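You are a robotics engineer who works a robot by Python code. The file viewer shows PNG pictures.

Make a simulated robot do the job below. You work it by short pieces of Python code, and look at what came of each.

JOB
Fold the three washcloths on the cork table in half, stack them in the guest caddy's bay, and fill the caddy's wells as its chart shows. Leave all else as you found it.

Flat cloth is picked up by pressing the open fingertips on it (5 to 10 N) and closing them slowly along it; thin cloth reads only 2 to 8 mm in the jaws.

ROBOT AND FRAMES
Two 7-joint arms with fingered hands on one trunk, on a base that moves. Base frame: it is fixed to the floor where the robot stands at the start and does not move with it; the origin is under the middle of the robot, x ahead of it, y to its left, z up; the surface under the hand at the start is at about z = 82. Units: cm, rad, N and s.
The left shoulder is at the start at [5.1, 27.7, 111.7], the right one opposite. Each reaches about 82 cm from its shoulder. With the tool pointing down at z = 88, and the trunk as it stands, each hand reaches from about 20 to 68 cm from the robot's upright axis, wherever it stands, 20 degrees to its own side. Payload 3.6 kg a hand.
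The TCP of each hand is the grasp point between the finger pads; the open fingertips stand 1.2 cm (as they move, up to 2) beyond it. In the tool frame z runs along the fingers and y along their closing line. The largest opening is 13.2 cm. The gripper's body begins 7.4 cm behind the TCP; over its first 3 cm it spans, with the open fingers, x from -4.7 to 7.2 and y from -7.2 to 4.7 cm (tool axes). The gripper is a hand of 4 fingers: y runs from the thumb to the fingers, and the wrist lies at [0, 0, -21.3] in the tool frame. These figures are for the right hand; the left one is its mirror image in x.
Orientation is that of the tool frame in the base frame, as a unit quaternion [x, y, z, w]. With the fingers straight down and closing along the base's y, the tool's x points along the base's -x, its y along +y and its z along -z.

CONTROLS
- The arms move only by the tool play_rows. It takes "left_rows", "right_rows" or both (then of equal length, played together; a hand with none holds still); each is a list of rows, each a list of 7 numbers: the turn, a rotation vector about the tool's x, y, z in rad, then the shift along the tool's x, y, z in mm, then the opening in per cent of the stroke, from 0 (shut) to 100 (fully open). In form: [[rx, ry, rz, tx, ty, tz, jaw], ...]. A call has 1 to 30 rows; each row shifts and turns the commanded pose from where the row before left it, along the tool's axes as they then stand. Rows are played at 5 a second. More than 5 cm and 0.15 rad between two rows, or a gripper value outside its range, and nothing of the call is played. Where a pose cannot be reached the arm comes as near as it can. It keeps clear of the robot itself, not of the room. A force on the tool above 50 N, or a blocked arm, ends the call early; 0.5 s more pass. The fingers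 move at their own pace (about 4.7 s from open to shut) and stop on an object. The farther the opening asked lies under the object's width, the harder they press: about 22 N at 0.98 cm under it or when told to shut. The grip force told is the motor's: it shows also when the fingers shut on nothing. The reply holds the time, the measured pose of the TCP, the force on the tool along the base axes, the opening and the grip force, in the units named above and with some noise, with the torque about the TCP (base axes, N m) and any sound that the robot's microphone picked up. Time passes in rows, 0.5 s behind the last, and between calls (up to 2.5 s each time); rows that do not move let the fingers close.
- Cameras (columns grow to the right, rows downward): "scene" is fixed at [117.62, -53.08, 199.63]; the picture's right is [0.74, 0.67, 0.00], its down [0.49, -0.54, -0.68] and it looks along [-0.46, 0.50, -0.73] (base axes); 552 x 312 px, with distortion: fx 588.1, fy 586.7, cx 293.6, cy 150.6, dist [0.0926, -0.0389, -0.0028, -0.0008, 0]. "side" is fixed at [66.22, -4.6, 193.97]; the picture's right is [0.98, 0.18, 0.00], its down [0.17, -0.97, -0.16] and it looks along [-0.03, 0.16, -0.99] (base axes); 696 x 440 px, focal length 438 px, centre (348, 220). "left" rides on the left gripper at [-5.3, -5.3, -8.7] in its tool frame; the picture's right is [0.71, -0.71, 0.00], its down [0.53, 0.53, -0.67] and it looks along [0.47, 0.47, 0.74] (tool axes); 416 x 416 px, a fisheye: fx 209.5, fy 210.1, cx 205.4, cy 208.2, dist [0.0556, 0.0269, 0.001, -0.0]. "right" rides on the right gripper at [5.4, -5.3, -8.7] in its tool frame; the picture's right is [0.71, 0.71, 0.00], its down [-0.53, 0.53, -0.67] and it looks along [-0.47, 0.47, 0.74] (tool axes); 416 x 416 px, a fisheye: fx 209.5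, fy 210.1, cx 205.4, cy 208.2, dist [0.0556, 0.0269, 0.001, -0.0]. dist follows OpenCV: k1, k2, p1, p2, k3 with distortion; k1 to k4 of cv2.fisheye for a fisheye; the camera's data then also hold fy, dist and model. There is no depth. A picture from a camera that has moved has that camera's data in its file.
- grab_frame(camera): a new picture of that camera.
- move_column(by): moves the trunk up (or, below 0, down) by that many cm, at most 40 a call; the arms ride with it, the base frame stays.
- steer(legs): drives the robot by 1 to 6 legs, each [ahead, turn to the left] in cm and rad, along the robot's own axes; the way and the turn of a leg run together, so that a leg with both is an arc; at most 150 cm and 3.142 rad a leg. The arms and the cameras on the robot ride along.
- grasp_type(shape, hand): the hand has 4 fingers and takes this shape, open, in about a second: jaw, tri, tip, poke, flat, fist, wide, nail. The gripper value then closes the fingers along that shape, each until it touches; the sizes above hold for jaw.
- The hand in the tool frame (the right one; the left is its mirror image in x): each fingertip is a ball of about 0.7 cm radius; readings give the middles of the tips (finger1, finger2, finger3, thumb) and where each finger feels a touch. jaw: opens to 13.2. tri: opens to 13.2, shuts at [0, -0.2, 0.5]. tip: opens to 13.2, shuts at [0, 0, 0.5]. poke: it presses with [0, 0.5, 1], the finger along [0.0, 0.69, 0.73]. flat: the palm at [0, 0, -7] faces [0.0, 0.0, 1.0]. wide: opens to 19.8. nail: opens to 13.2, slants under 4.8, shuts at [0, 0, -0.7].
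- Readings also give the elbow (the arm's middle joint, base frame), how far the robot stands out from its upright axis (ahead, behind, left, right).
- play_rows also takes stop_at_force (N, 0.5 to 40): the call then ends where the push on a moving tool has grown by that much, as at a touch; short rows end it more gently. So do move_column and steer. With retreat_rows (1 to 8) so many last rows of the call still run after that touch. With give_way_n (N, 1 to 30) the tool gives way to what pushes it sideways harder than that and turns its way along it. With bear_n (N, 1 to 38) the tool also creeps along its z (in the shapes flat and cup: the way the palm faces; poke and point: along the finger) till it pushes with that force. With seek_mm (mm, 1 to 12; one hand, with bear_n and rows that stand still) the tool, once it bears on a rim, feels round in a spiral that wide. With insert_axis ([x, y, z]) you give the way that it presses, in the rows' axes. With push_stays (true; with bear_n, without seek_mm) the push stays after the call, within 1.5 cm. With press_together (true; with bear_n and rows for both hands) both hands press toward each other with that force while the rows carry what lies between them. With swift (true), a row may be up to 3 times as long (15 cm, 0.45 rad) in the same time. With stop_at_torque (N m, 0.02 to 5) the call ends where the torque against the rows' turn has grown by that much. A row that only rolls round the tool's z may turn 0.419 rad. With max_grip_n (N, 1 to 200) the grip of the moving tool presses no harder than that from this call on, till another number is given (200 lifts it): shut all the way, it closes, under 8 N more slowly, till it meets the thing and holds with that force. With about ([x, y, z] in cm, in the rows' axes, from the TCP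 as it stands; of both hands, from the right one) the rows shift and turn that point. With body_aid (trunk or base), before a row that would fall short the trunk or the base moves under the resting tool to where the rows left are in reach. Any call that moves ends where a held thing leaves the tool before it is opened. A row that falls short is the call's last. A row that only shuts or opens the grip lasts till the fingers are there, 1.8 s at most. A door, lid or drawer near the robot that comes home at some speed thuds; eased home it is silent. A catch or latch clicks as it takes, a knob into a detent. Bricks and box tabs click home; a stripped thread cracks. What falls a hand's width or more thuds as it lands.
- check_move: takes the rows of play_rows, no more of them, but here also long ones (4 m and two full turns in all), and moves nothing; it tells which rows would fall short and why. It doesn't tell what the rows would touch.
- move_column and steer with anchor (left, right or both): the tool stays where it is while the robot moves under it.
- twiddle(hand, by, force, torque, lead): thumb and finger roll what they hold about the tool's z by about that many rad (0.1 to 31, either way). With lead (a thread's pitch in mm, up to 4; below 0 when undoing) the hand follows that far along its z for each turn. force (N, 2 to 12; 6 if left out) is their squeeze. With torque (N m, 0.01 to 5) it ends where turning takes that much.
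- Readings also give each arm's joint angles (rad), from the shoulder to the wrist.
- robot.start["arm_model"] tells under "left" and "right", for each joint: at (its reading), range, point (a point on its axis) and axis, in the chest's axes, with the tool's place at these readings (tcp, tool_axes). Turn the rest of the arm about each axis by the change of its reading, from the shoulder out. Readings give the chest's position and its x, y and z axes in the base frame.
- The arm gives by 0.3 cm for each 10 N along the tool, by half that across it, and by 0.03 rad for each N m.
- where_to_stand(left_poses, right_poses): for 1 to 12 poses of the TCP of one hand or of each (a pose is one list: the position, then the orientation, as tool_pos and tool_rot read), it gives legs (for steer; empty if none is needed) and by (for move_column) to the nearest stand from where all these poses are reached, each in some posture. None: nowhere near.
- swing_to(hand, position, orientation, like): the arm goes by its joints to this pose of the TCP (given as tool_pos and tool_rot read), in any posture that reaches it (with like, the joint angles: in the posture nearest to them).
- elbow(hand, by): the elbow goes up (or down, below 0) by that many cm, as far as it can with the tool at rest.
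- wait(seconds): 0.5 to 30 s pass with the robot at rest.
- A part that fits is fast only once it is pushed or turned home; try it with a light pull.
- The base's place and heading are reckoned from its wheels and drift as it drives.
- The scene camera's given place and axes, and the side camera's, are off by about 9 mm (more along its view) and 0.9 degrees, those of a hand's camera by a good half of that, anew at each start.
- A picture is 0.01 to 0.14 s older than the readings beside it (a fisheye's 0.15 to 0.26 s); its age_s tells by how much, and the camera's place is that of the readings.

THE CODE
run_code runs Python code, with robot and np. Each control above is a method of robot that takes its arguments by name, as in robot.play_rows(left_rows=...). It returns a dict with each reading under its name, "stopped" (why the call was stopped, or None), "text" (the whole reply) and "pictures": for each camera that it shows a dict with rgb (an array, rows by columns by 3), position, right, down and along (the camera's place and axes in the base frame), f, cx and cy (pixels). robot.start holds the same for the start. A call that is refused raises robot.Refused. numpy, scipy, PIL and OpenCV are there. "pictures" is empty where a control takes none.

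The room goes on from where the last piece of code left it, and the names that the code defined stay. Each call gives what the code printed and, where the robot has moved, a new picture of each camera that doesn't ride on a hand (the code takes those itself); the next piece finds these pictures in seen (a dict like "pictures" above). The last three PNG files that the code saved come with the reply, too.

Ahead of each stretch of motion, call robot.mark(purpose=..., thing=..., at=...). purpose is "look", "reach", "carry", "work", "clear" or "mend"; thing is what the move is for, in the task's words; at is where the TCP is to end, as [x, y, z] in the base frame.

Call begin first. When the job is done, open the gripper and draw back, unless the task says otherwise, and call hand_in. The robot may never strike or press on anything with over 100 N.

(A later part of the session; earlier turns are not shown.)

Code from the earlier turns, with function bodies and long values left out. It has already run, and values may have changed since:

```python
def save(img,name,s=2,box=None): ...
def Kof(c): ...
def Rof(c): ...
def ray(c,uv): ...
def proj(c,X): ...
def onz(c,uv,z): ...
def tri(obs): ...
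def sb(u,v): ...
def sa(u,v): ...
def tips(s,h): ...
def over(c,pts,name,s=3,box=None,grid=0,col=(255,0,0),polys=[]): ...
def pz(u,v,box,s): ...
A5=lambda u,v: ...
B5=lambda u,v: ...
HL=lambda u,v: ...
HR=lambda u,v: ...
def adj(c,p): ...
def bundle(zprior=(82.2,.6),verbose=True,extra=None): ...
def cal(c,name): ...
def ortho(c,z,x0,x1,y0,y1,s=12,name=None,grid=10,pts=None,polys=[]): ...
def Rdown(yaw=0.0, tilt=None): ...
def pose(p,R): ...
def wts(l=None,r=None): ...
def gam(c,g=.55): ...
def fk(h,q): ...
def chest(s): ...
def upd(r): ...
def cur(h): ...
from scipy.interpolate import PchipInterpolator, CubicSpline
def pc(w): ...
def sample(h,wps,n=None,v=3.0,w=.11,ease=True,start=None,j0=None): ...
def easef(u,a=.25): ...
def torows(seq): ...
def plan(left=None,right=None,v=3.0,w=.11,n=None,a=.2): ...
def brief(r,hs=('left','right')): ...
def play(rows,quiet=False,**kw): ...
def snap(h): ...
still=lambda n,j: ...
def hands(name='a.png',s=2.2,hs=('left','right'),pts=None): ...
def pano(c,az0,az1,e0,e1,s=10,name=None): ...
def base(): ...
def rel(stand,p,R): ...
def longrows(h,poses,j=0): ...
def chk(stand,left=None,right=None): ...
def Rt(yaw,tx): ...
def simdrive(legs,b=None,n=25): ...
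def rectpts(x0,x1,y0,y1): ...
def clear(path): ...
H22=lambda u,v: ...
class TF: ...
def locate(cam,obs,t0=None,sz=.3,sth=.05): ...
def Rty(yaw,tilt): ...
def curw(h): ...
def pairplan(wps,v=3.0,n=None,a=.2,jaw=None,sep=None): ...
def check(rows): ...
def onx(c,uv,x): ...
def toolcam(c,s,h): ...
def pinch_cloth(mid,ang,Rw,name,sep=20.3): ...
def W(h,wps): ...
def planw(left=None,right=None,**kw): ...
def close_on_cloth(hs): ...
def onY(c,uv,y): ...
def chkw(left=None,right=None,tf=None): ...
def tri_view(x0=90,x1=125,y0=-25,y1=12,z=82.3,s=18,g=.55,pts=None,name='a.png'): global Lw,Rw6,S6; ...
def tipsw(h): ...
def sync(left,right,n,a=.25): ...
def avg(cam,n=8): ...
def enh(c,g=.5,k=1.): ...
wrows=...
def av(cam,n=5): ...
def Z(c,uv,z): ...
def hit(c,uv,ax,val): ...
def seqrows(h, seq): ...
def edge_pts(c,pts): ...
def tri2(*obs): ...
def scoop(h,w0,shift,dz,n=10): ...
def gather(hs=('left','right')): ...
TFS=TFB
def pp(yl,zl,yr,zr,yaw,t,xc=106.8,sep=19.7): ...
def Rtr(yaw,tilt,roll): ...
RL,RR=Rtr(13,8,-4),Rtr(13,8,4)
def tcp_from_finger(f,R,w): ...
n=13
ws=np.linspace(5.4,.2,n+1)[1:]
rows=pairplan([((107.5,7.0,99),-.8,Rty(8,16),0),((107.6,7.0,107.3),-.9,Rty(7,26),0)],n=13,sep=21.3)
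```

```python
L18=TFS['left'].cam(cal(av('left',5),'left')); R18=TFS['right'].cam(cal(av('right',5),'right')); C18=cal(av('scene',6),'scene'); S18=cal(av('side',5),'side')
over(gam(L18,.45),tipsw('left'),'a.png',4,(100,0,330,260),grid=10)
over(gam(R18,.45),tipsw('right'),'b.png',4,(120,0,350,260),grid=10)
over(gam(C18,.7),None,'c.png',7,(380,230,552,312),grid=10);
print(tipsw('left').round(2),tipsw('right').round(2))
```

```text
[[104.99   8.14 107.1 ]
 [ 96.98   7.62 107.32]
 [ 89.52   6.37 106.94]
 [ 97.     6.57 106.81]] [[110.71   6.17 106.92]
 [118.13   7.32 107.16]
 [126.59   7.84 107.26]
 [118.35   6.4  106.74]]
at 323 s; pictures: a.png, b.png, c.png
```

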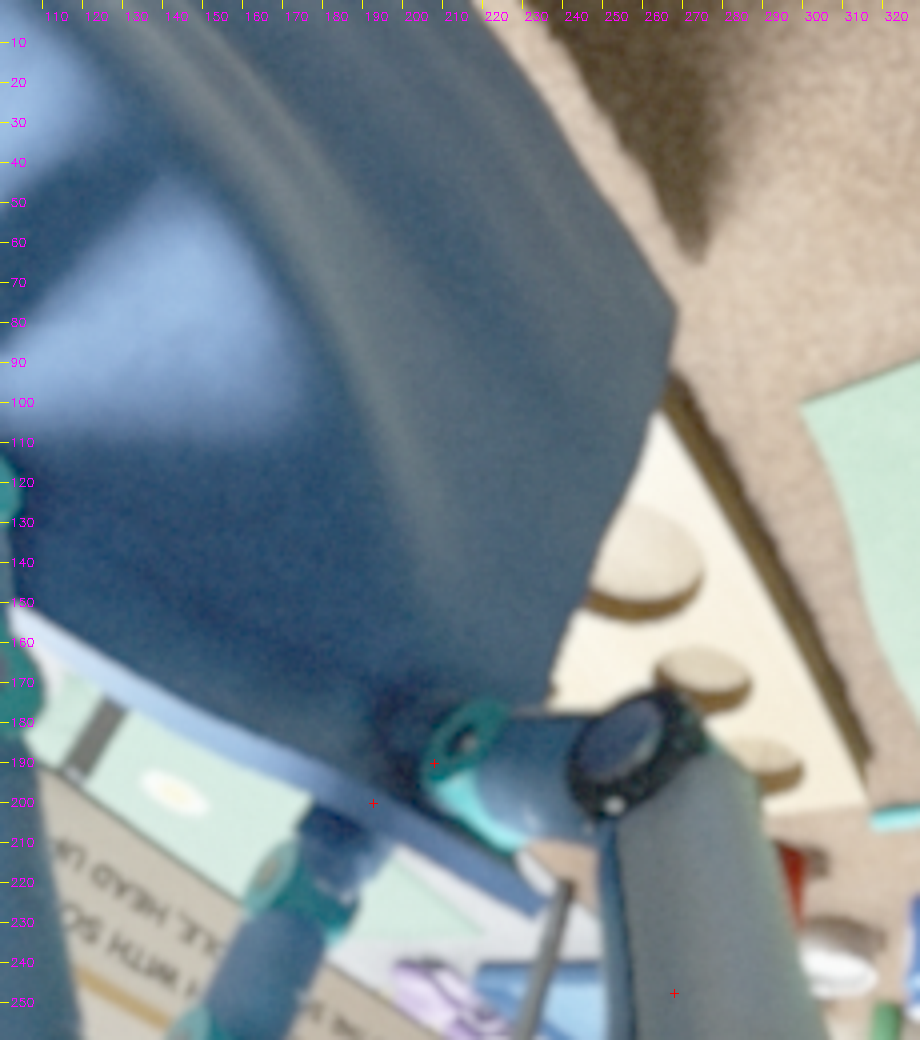

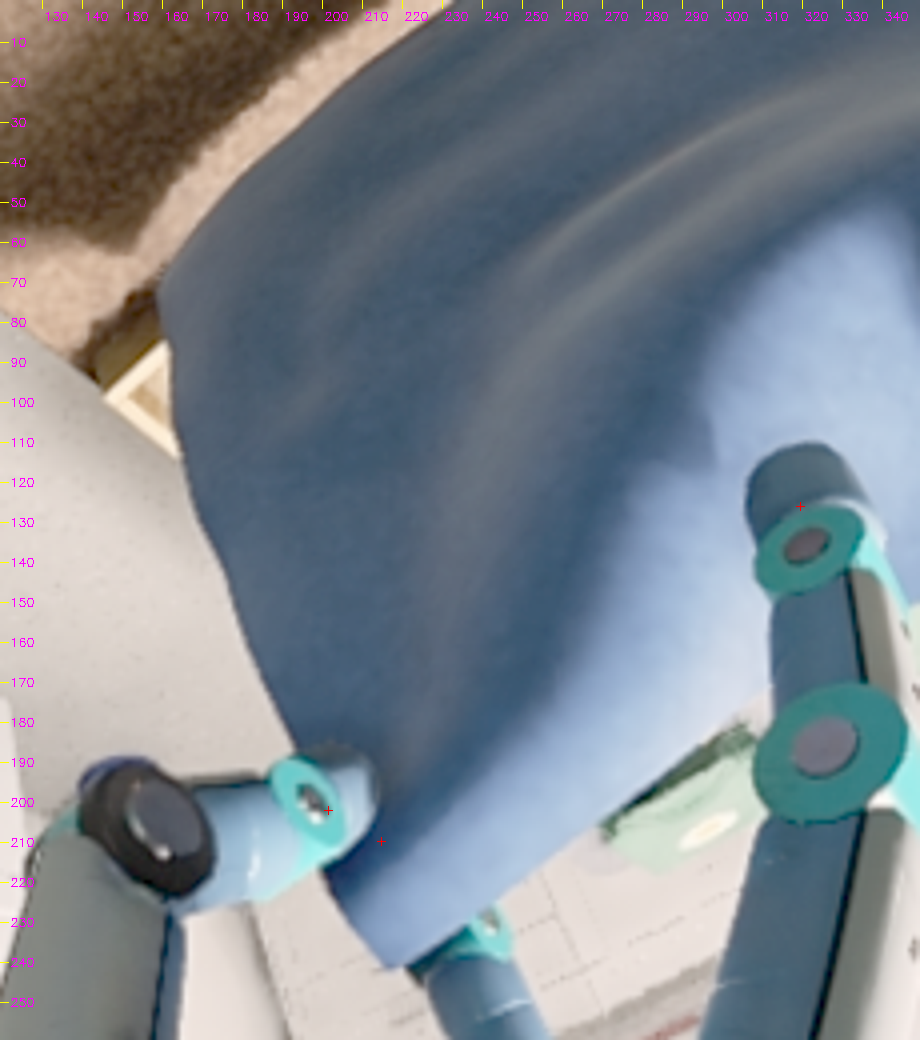

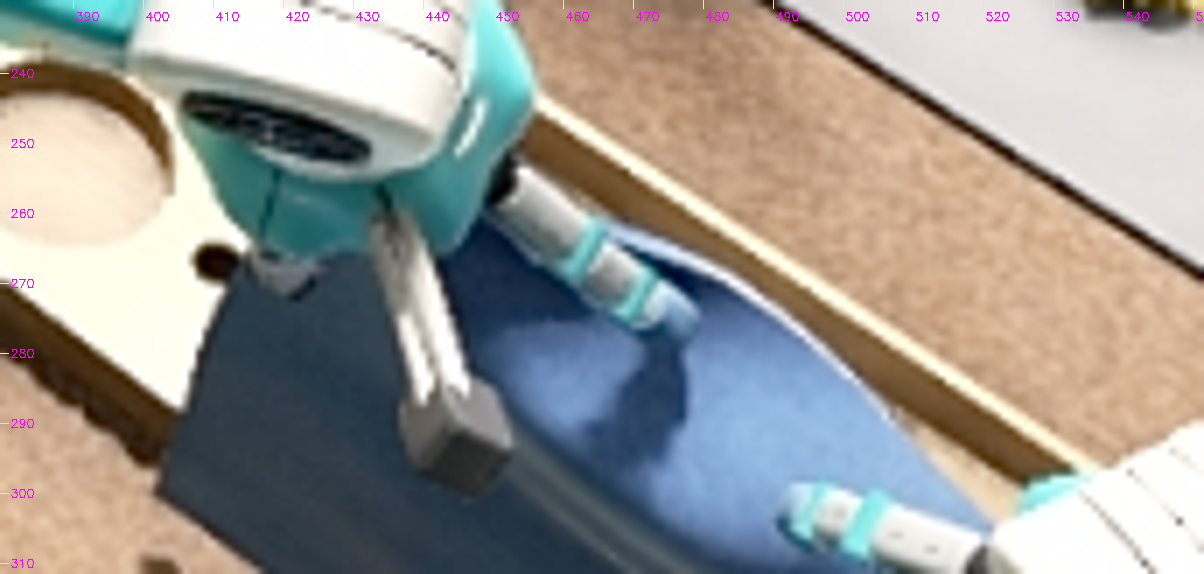

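```python
print('L bottom',tri2((L18,(269,77)),(C18,(401.5,299.5))))
for z in(83,84,85,86): print(z,Z(L18,(269,77),z).round(2),Z(C18,(401.5,299.5),z).round(2),'R',Z(R18,(158.5,71),z).round(2),'edge',Z(L18,(218,0),z).round(1),Z(R18,(232,0),z).round(1))
for y in(7,7.5,8,8.5): print(y,'L top',hit(L18,(233,228),1,y).round(2),'R top',hit(R18,(216,241),1,y).round(2))
```

```text
L bottom (array([92.98,  7.83, 82.81]), [0.06, 0.06])
83 [93.09  7.74 83.  ] [92.97  7.76 83.  ] R [118.97   9.09  83.  ] edge [105.3   7.6  83. ] [105.4   7.9  83. ]
84 [93.43  7.44 84.  ] [93.19  7.24 84.  ] R [118.79   8.68  84.  ] edge [105.3   7.3  84. ] [105.7   7.5  84. ]
85 [93.77  7.13 85.  ] [93.4   6.72 85.  ] R [118.62   8.26  85.  ] edge [105.2   7.   85. ] [106.    7.2  85. ]
86 [94.1   6.83 86.  ] [93.62  6.19 86.  ] R [118.44   7.85  86.  ] edge [105.1   6.7  86. ] [106.3   6.8  86. ]
7 L top [ 93.55   7.   107.32] R top [118.63   7.   109.05]
7.5 L top [ 92.97   7.5  106.97] R top [118.87   7.5  108.87]
8 L top [ 92.39   8.   106.62] R top [119.11   8.   108.69]
8.5 L top [ 91.81   8.5  106.26] R top [119.34   8.5  108.51]
at 323 s; pictures: none, as the robot has not moved
```

```python
def p2(y,z,t,xc=108.4,sep=21.5,dz=-.9,dy=-.3,yaw=7):
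    return ((xc-sep/2,y-dy/2,z),Rty(yaw,t)),((xc+sep/2,y+dy/2,z+dz),Rty(yaw,t))
W_=[p2(10.3,108.5,31),p2(15,106.8,37),p2(19,103.8,40),p2(22,99.5,41)]
rows=sync([w[0] for w in W_],[w[1] for w in W_],18,a=.2)
robot.mark(purpose='work',thing='blue washcloth',at=[97.7,22,99.5])
if check(rows): r=play(rows); print(r['left_fingertips'],r['right_fingertips'])
ps=hands('a.png'); tri_view(88,126,6,30,z=83.8,s=16,name='b.png')
```

```text
['every row is in reach']
t 327.4 stopped: None
  left pos [96.29, 23.03, 99.46] rot [-0.056, 0.935, 0.35, -0.022] F [0.2, -0.1, 0.0] w 1.01 gf 22.6 elb [76.7, -10.59, 115.72]
  right pos [118.51, 22.48, 98.9] rot [-0.056, 0.936, 0.348, -0.021] F [-0.4, -0.1, 1.6] w 0.63 gf 22.3 elb [138.09, -14.18, 115.4]
  + left joints allow a turn about the tool's z of [1.047, -5.411]
  + right joints allow a turn about the tool's z of [2.269, -3.84]
[[-8.19, -0.02, 0.11], [-0.04, 0.43, 0.19], [7.52, -0.06, 0.4], [0.07, -0.73, 0.19]] [[7.54, 0.08, 0.43], [-0.01, 0.31, 0.18], [-8.43, 0.06, 0.02], [-0.07, -0.59, 0.29]]
at 328 s; pictures: scene, side, a.png, b.png
```

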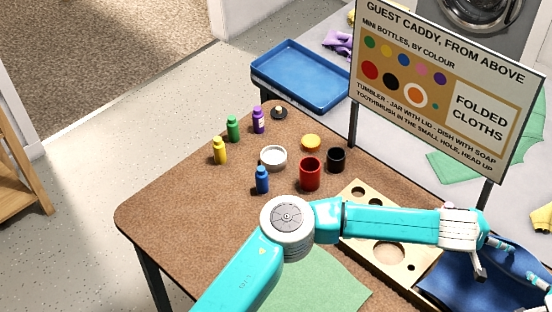

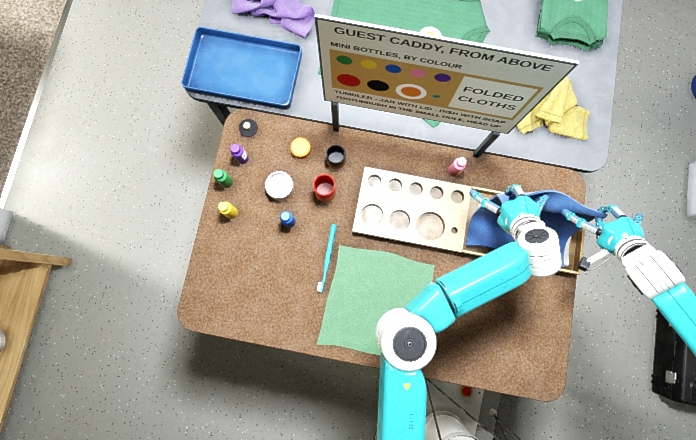

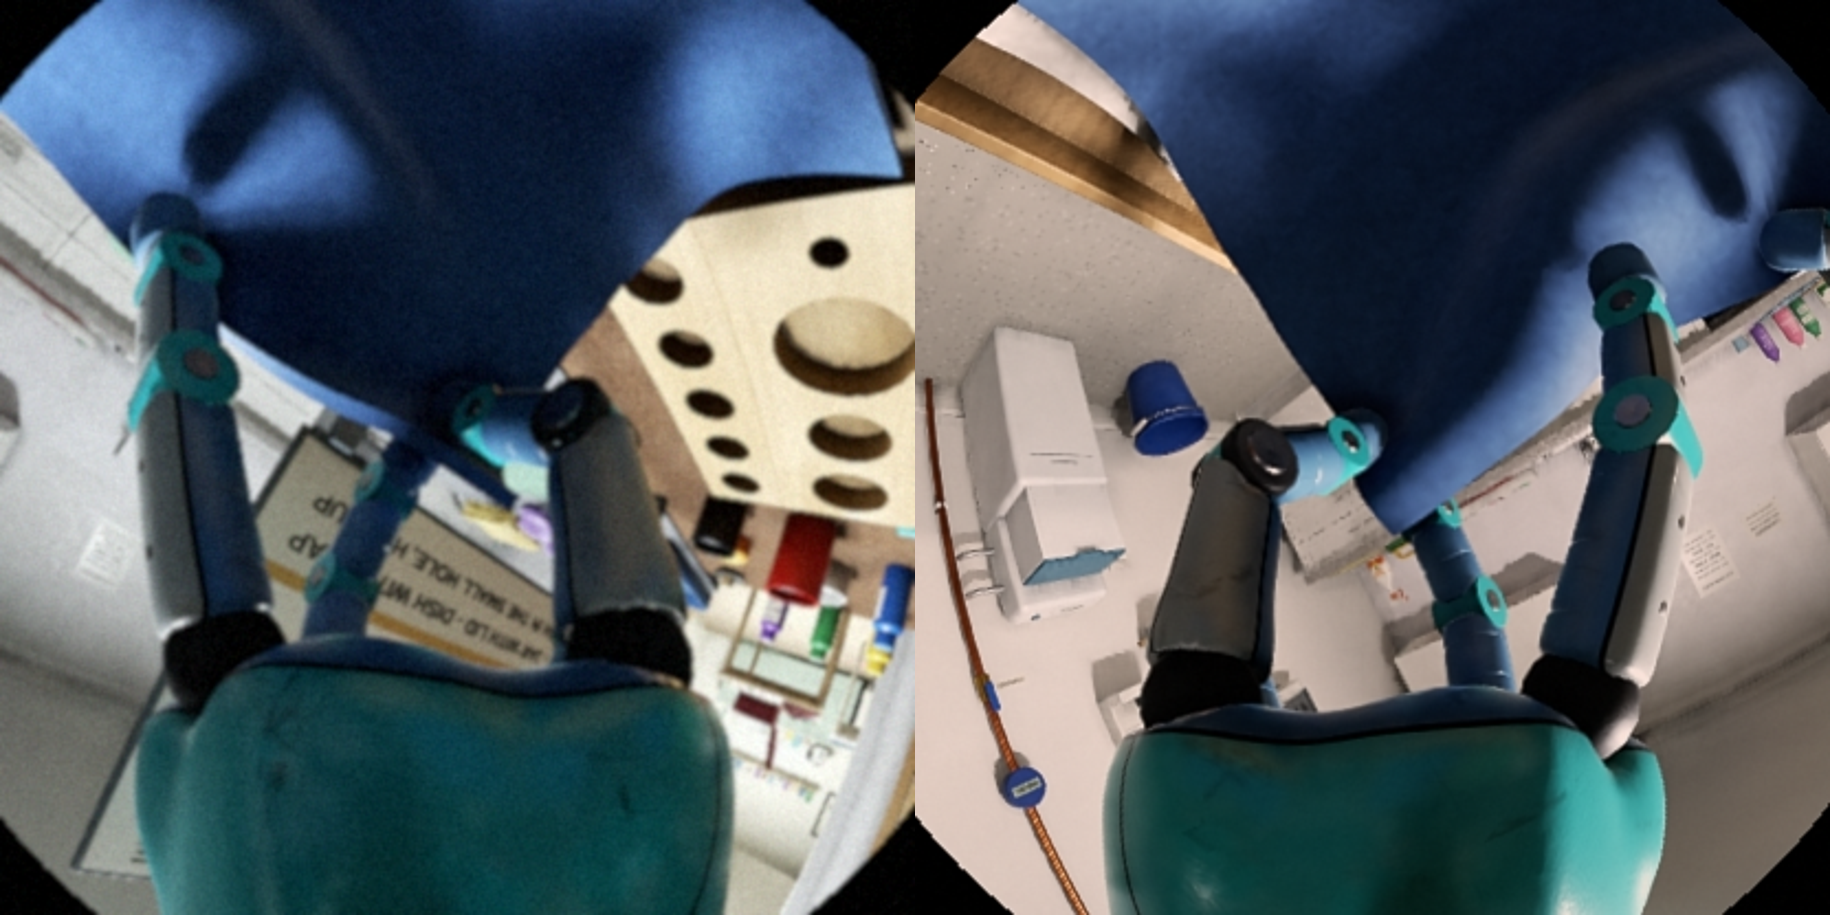

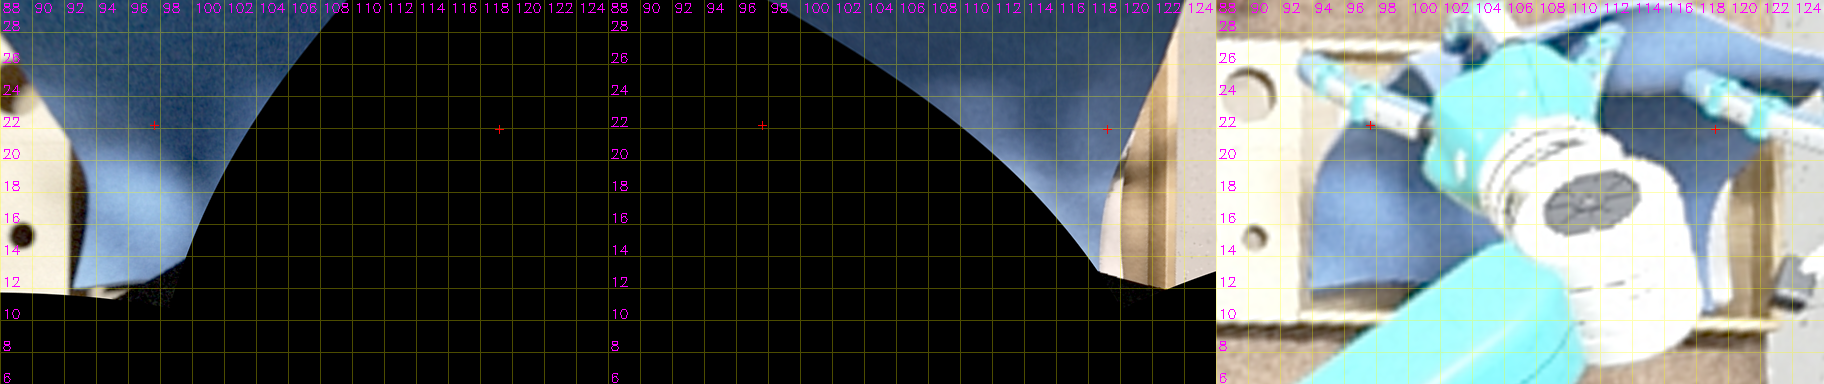

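```python
L19=TFS['left'].cam(cal(av('left',5),'left')); S19=cal(av('side',8),'side'); C19=cal(av('scene',6),'scene')
ortho(gam(S19,.9),84,88,126,6,26,40,'a.png',1)
over(gam(C19,.7),None,'c.png',8,(390,230,530,312),grid=10)
over(gam(L19,.5),None,'b.png',6,(280,0,416,130),grid=10);
```

```text
at 328 s; pictures: a.png, c.png, b.png
```

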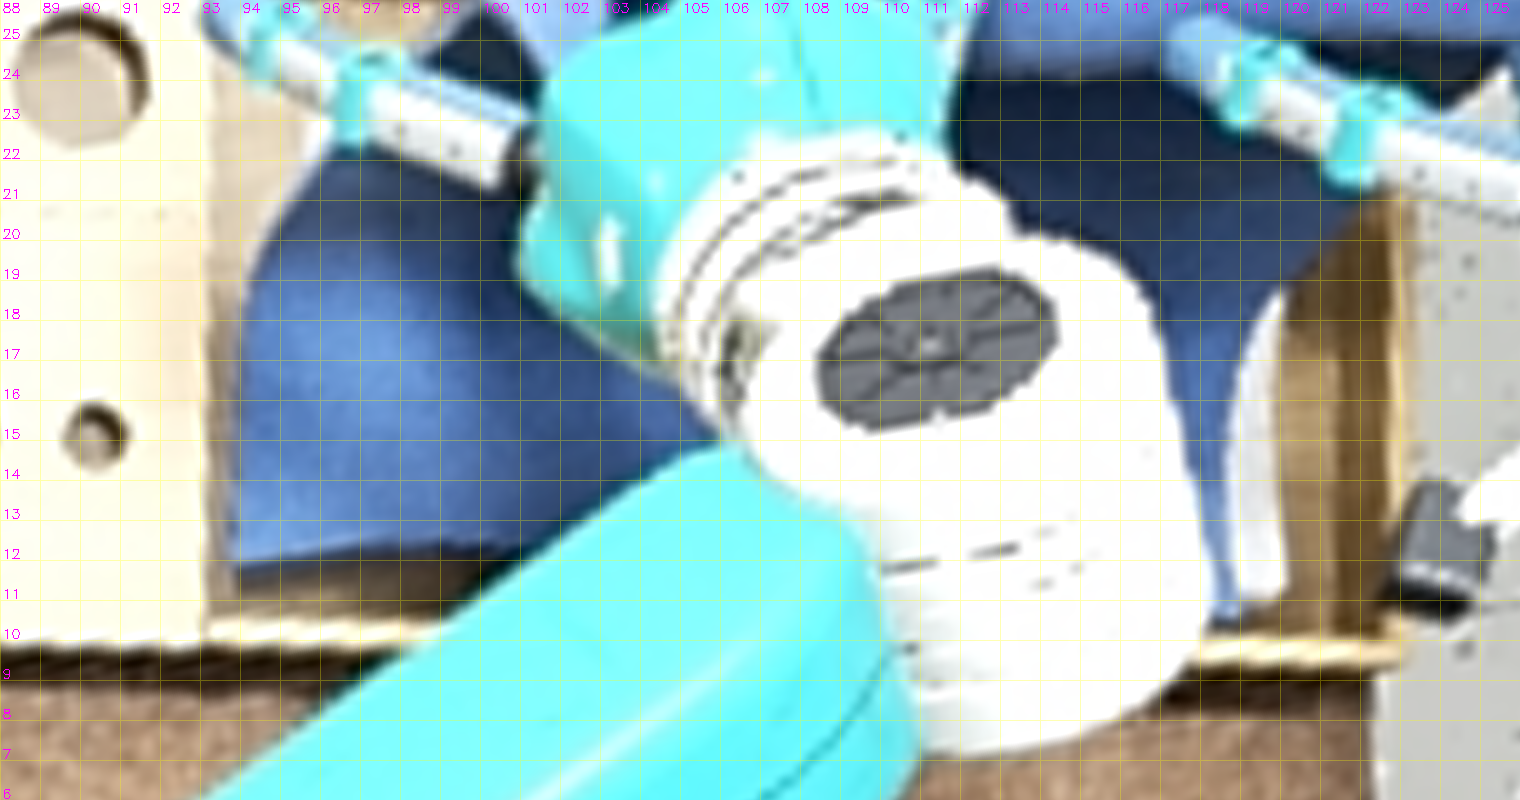

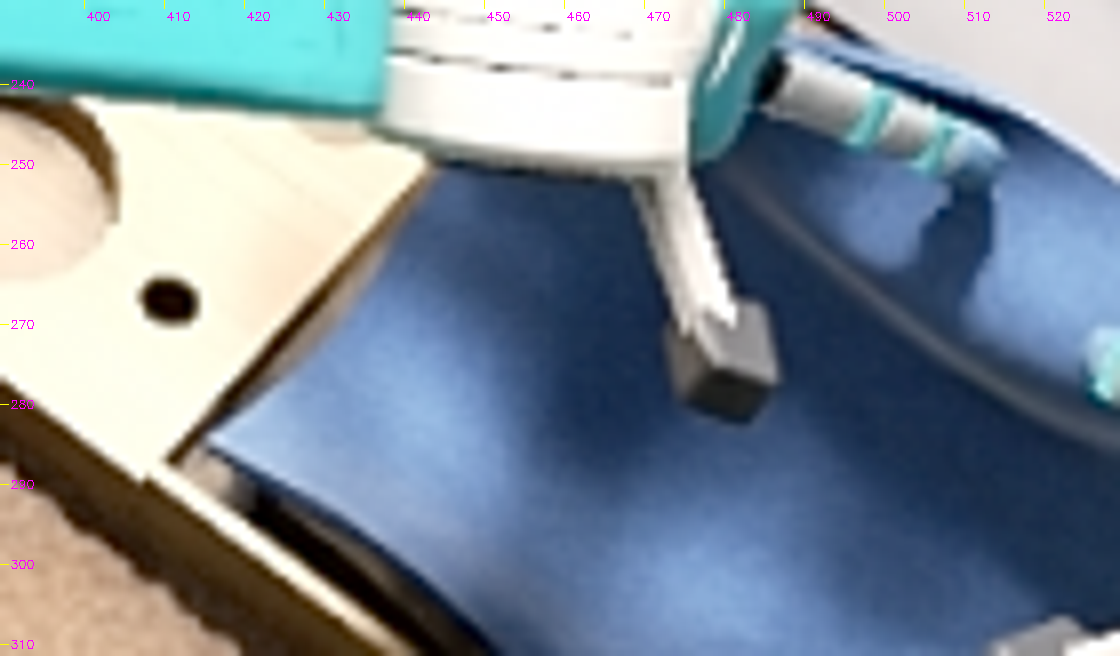

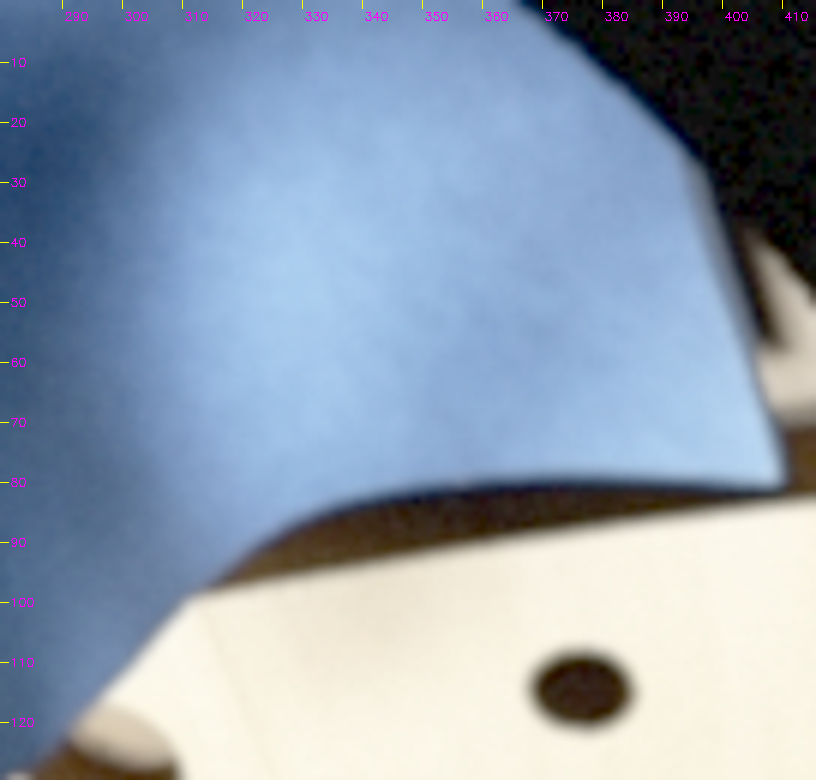

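```python
W_=[p2(22.2,96.3,40,108.0,21.5,-.9,-.6),p2(19.5,94.6,38,107.7,21.5,-.8,-.7),p2(16.3,92.1,36,107.5,21.6,-.5,-.7),p2(14.3,89.4,35,107.4,21.6,-.2,-.5),p2(13.5,87.3,35,107.4,21.6,0,-.4)]
rows=sync([w[0] for w in W_],[w[1] for w in W_],16,a=.25)
robot.mark(purpose='work',thing='blue washcloth',at=[96.6,13.7,87.3])
if check(rows): r=play(rows); print(r['left_fingertips'],r['right_fingertips'])
ps=hands('a.png'); tri_view(88,126,6,30,z=84.5,s=16,name='b.png')
```

```text
['every row is in reach']
t 331.5 stopped: None
  left pos [95.31, 14.62, 87.37] rot [-0.057, 0.952, 0.3, -0.019] F [0.3, -0.2, 0.4] w 1.01 gf 22.1 elb [72.09, -11.6, 110.92]
  right pos [117.52, 13.9, 87.61] rot [-0.059, 0.951, 0.303, -0.017] F [-0.1, -0.1, 1.4] w 0.63 gf 21.8 elb [142.29, -14.4, 111.62]
  + left joints allow a turn about the tool's z of [1.571, -5.236]
  + right joints allow a turn about the tool's z of [2.618, -4.363]
[[-8.34, 0.03, 0.19], [-0.04, 0.43, 0.19], [7.52, -0.06, 0.4], [0.07, -0.73, 0.19]] [[7.54, 0.08, 0.43], [-0.01, 0.31, 0.18], [-8.43, 0.06, 0.02], [-0.07, -0.59, 0.29]]
at 332 s; pictures: scene, side, a.png, b.png
```

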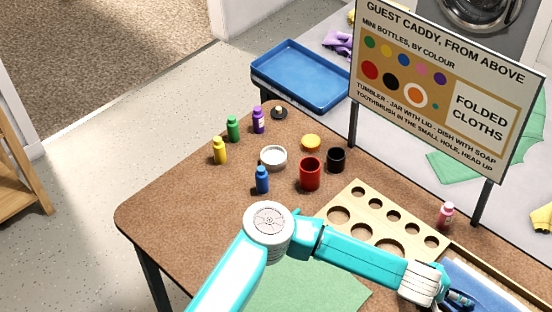

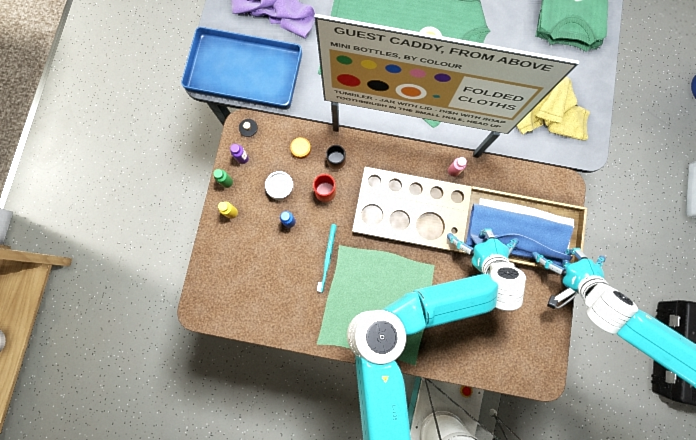

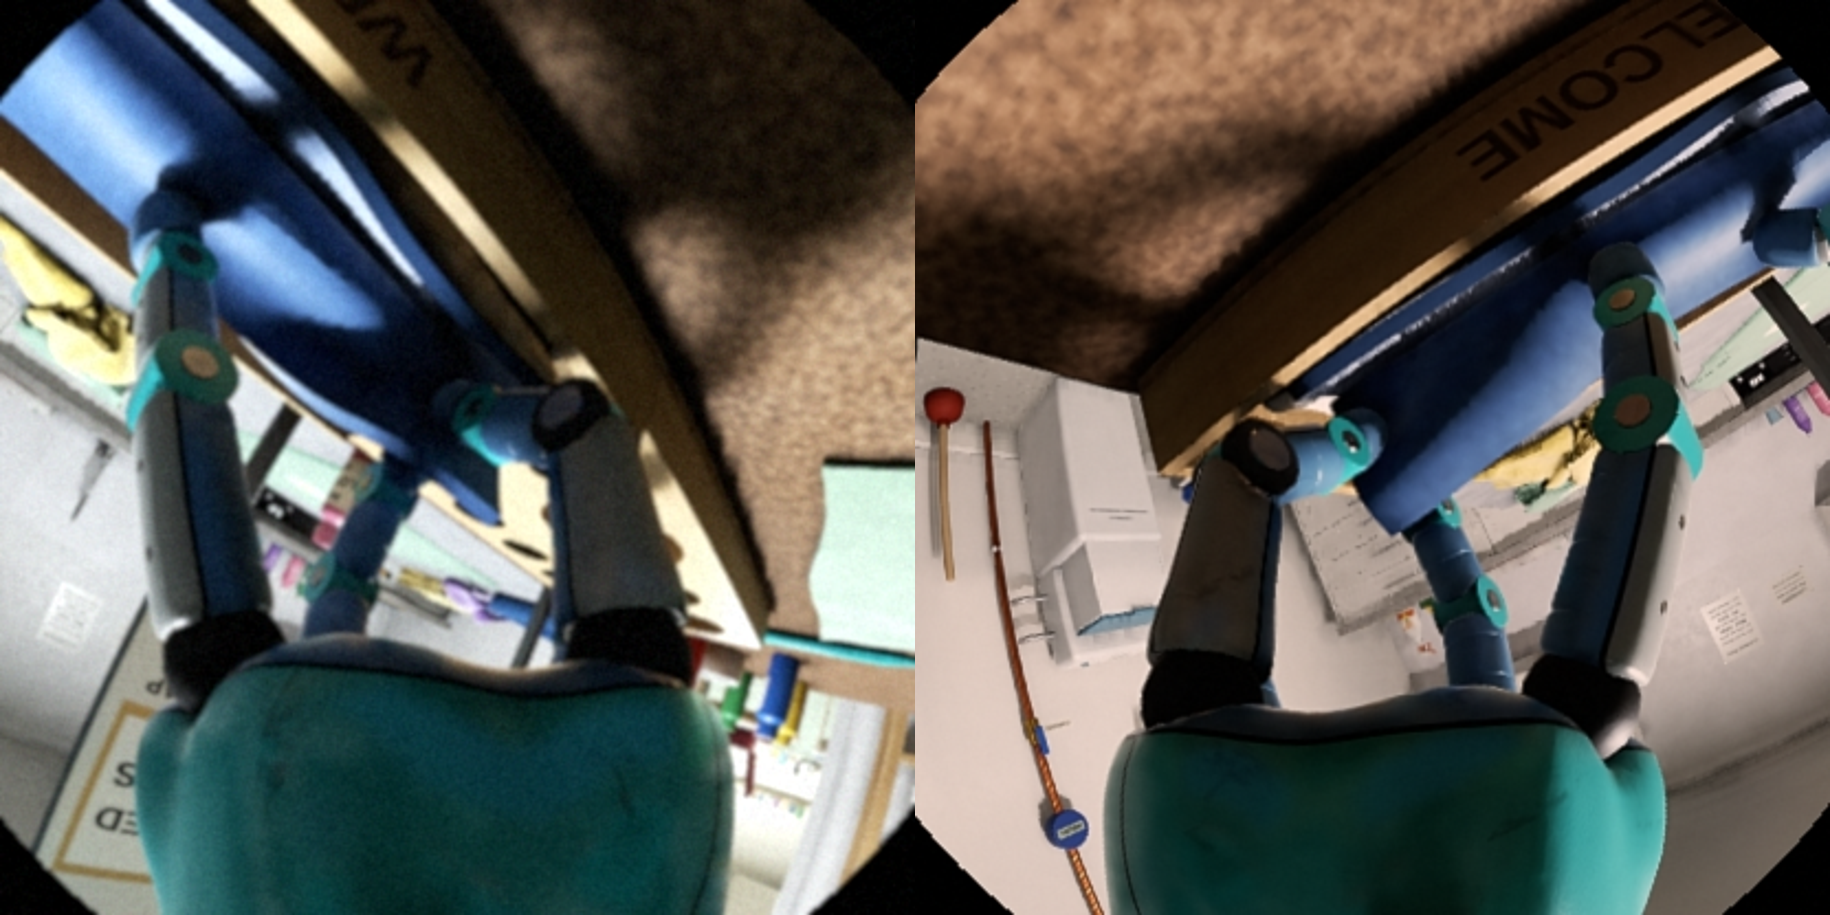

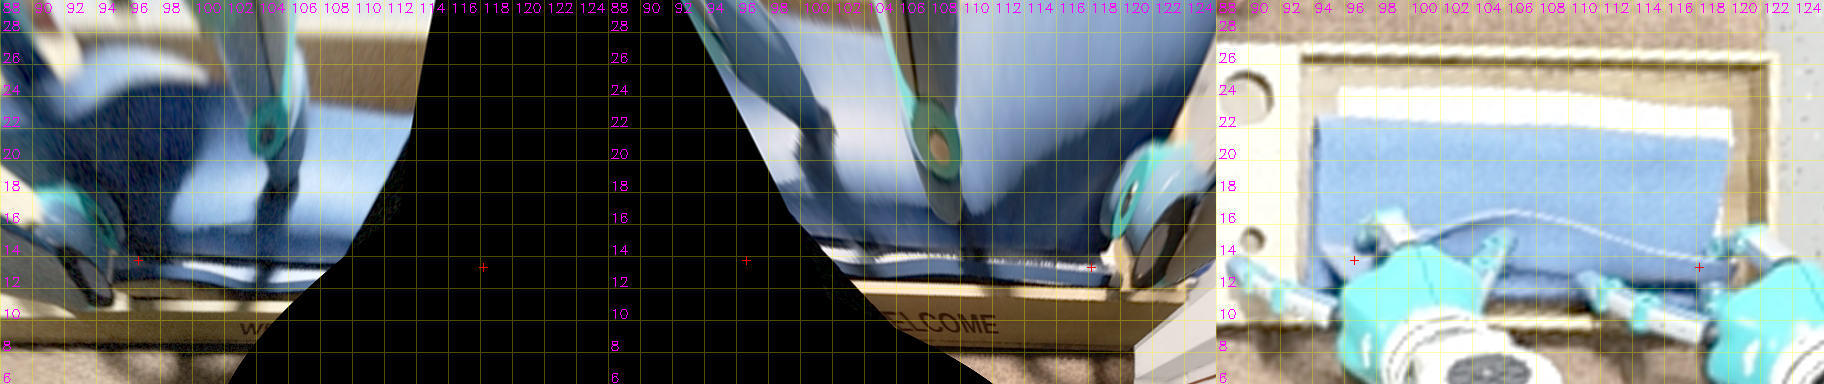

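```python
def p3(y,z,t,yl,yr,dz,dy,xc=107.4,sep=21.6):
    return ((xc-sep/2,y-dy/2,z),Rty(yl,t)),((xc+sep/2,y+dy/2,z+dz),Rty(yr,t))
W_=[p3(16,92,38,3,8,-.5,-.7),p3(20,95,42,-2,10,-.8,-.7),p3(22.6,94.3,45,-5,11,-.9,-.7),p3(20.8,92.7,47,-7,11,-.8,-.7),p3(17.6,90.6,49,-8,11,-.4,-.6),p3(15.0,88.4,50,-8,11,0,-.4)]
rows=sync([w[0] for w in W_],[w[1] for w in W_],22,a=.15)
robot.mark(purpose='mend',thing='blue washcloth',at=[96.6,15.2,88.4])
if check(rows): r=play(rows); print(r['left_fingertips'],r['right_fingertips'])
ps=hands('a.png'); S20=cal(av('side',6),'side'); ortho(gam(S20,.9),84.6,88,126,6,28,40,'b.png',1);
```

```text
['every row is in reach']
t 336.4 stopped: None
  left pos [95.23, 16.09, 88.33] rot [0.062, 0.904, 0.421, 0.031] F [0.1, -0.2, 0.2] w 1.01 gf 22.4 elb [68.1, -13.31, 109.31]
  right pos [117.48, 15.39, 88.65] rot [-0.086, 0.903, 0.418, -0.041] F [-0.8, 0.0, 1.7] w 0.63 gf 22.2 elb [144.5, -14.82, 110.69]
  + left joints allow a turn about the tool's z of [2.269, -5.411]
  + right joints allow a turn about the tool's z of [2.793, -2.967]
[[-8.34, 0.03, 0.19], [-0.04, 0.43, 0.19], [7.52, -0.06, 0.4], [0.07, -0.73, 0.19]] [[7.54, 0.08, 0.43], [-0.01, 0.31, 0.18], [-8.43, 0.06, 0.02], [-0.07, -0.59, 0.29]]
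at 336 s; pictures: scene, side, a.png, b.png
```

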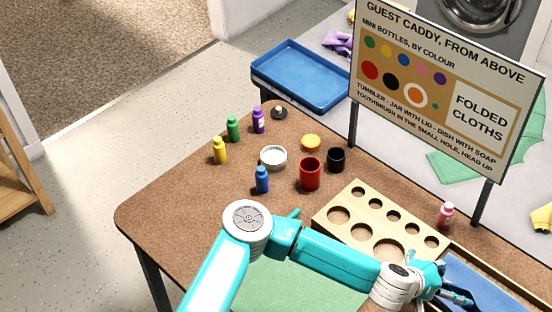

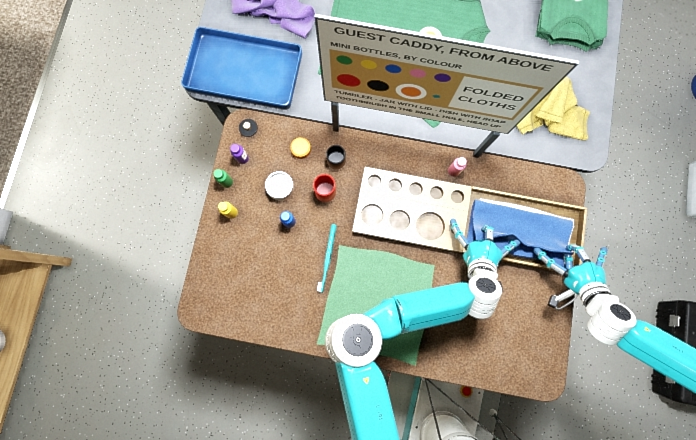

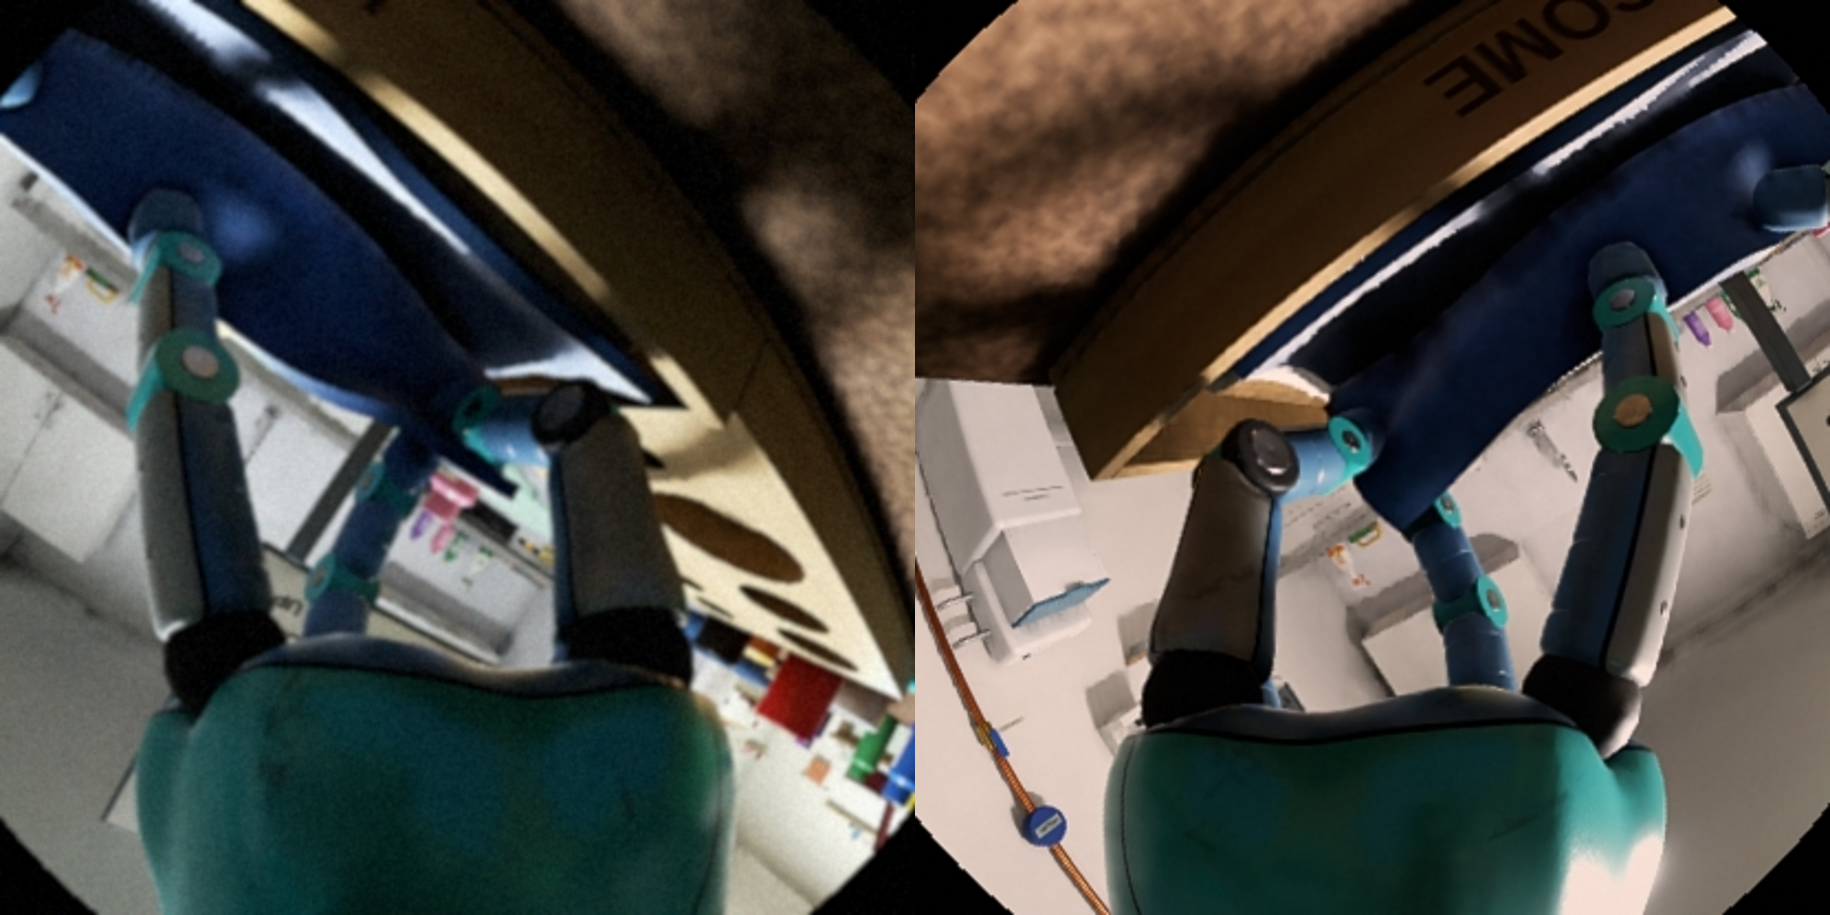

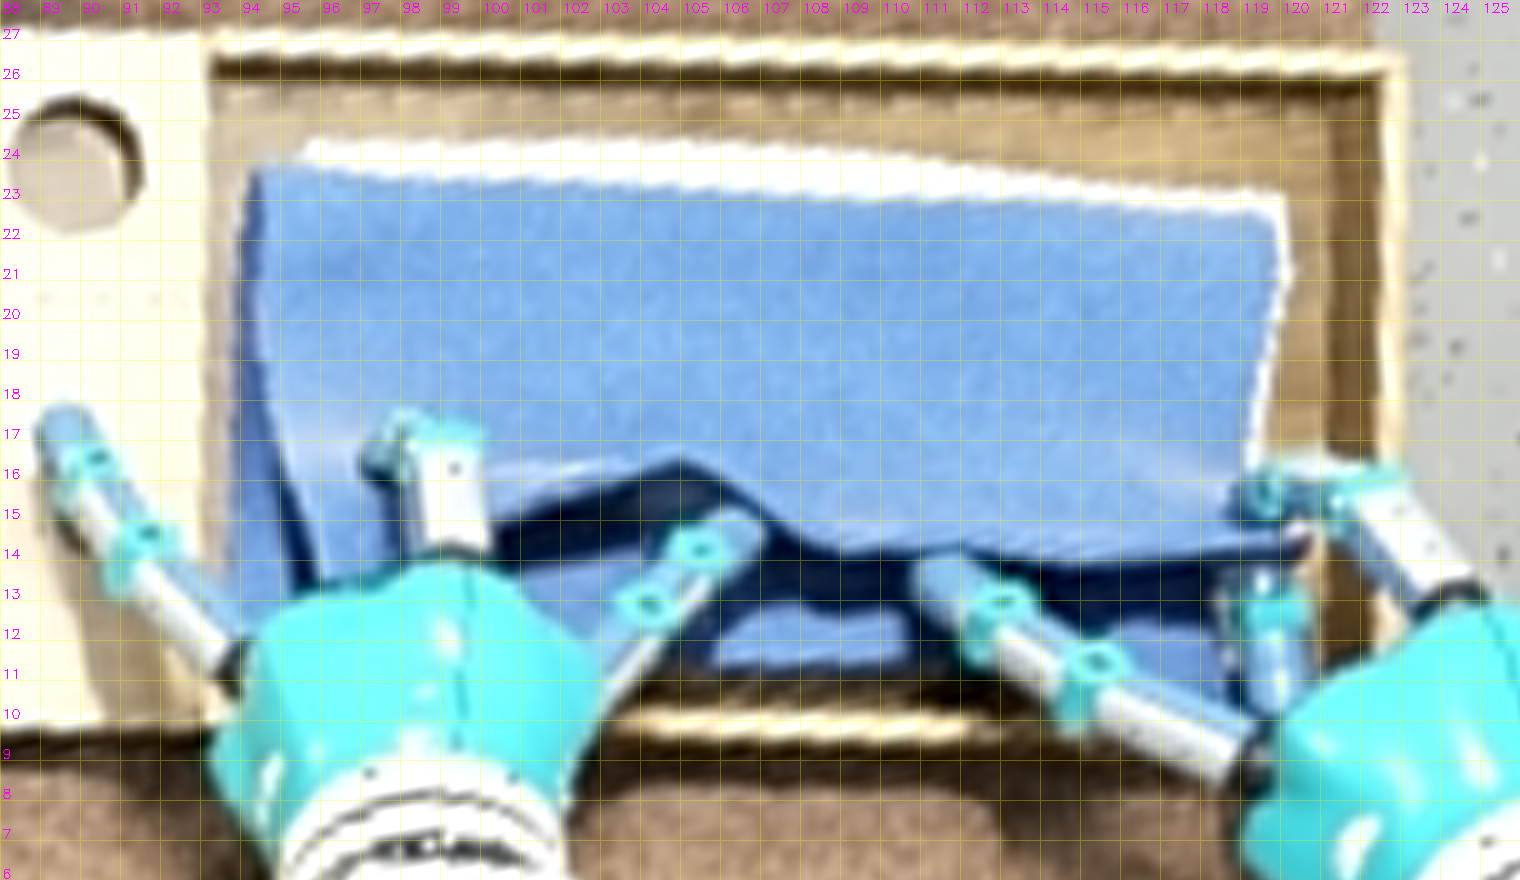

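```python
robot.mark(purpose='work',thing='blue washcloth',at=[96.6,14.3,88.5])
rows={'left_rows':wrows('left',(0,-.9,.15),2,0),'right_rows':wrows('right',(0,-1.3,.15),2,0)}
J=pc(2.5)
for h in('left','right'): rows[h+'_rows']+=[[0,0,0,0,0,0,J]]
r=play(rows,quiet=True); print(r['stopped'],r['left_gripper_width'],r['right_gripper_width'])
robot.mark(purpose='clear',thing='blue washcloth',at=[96.6,3,94])
pl,pr=curw('left')[0],curw('right')[0]
rows=sync([(pl+[0,-3.5,.5],Rty(-8,50),J),(pl+[0,-9,4],Rty(-4,40),pc(3.5)),(pl+[-.5,-13,7],Rty(0,28),pc(4.5))],[(pr+[0,-3.5,.5],Rty(11,50),J),(pr+[0,-9,4],Rty(11,40),pc(3.5)),(pr+[0,-13,7],Rty(11,28),pc(4.5))],11)
if check(rows): r=play(rows)
ps=hands('a.png'); S20=cal(av('side',6),'side'); ortho(gam(S20,.9),84.6,88,126,6,28,40,'b.png',1);
```

```text
None 2.38 2.38
['every row is in reach']
t 340.7 stopped: None
  left pos [94.78, 2.13, 95.51] rot [-0.002, 0.97, 0.242, 0.0] F [-0.1, -0.2, 0.2] w 4.48 gf 0.1 elb [66.6, -14.4, 115.9]
  right pos [117.57, 1.05, 95.75] rot [-0.094, 0.966, 0.24, -0.024] F [0.0, 0.4, 0.7] w 4.34 gf 0.1 elb [147.29, -16.19, 118.0]
  + left joints allow a turn about the tool's z of [1.396, -4.887]
  + right joints allow a turn about the tool's z of [2.094, -4.363]
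at 341 s; pictures: scene, side, a.png, b.png
```

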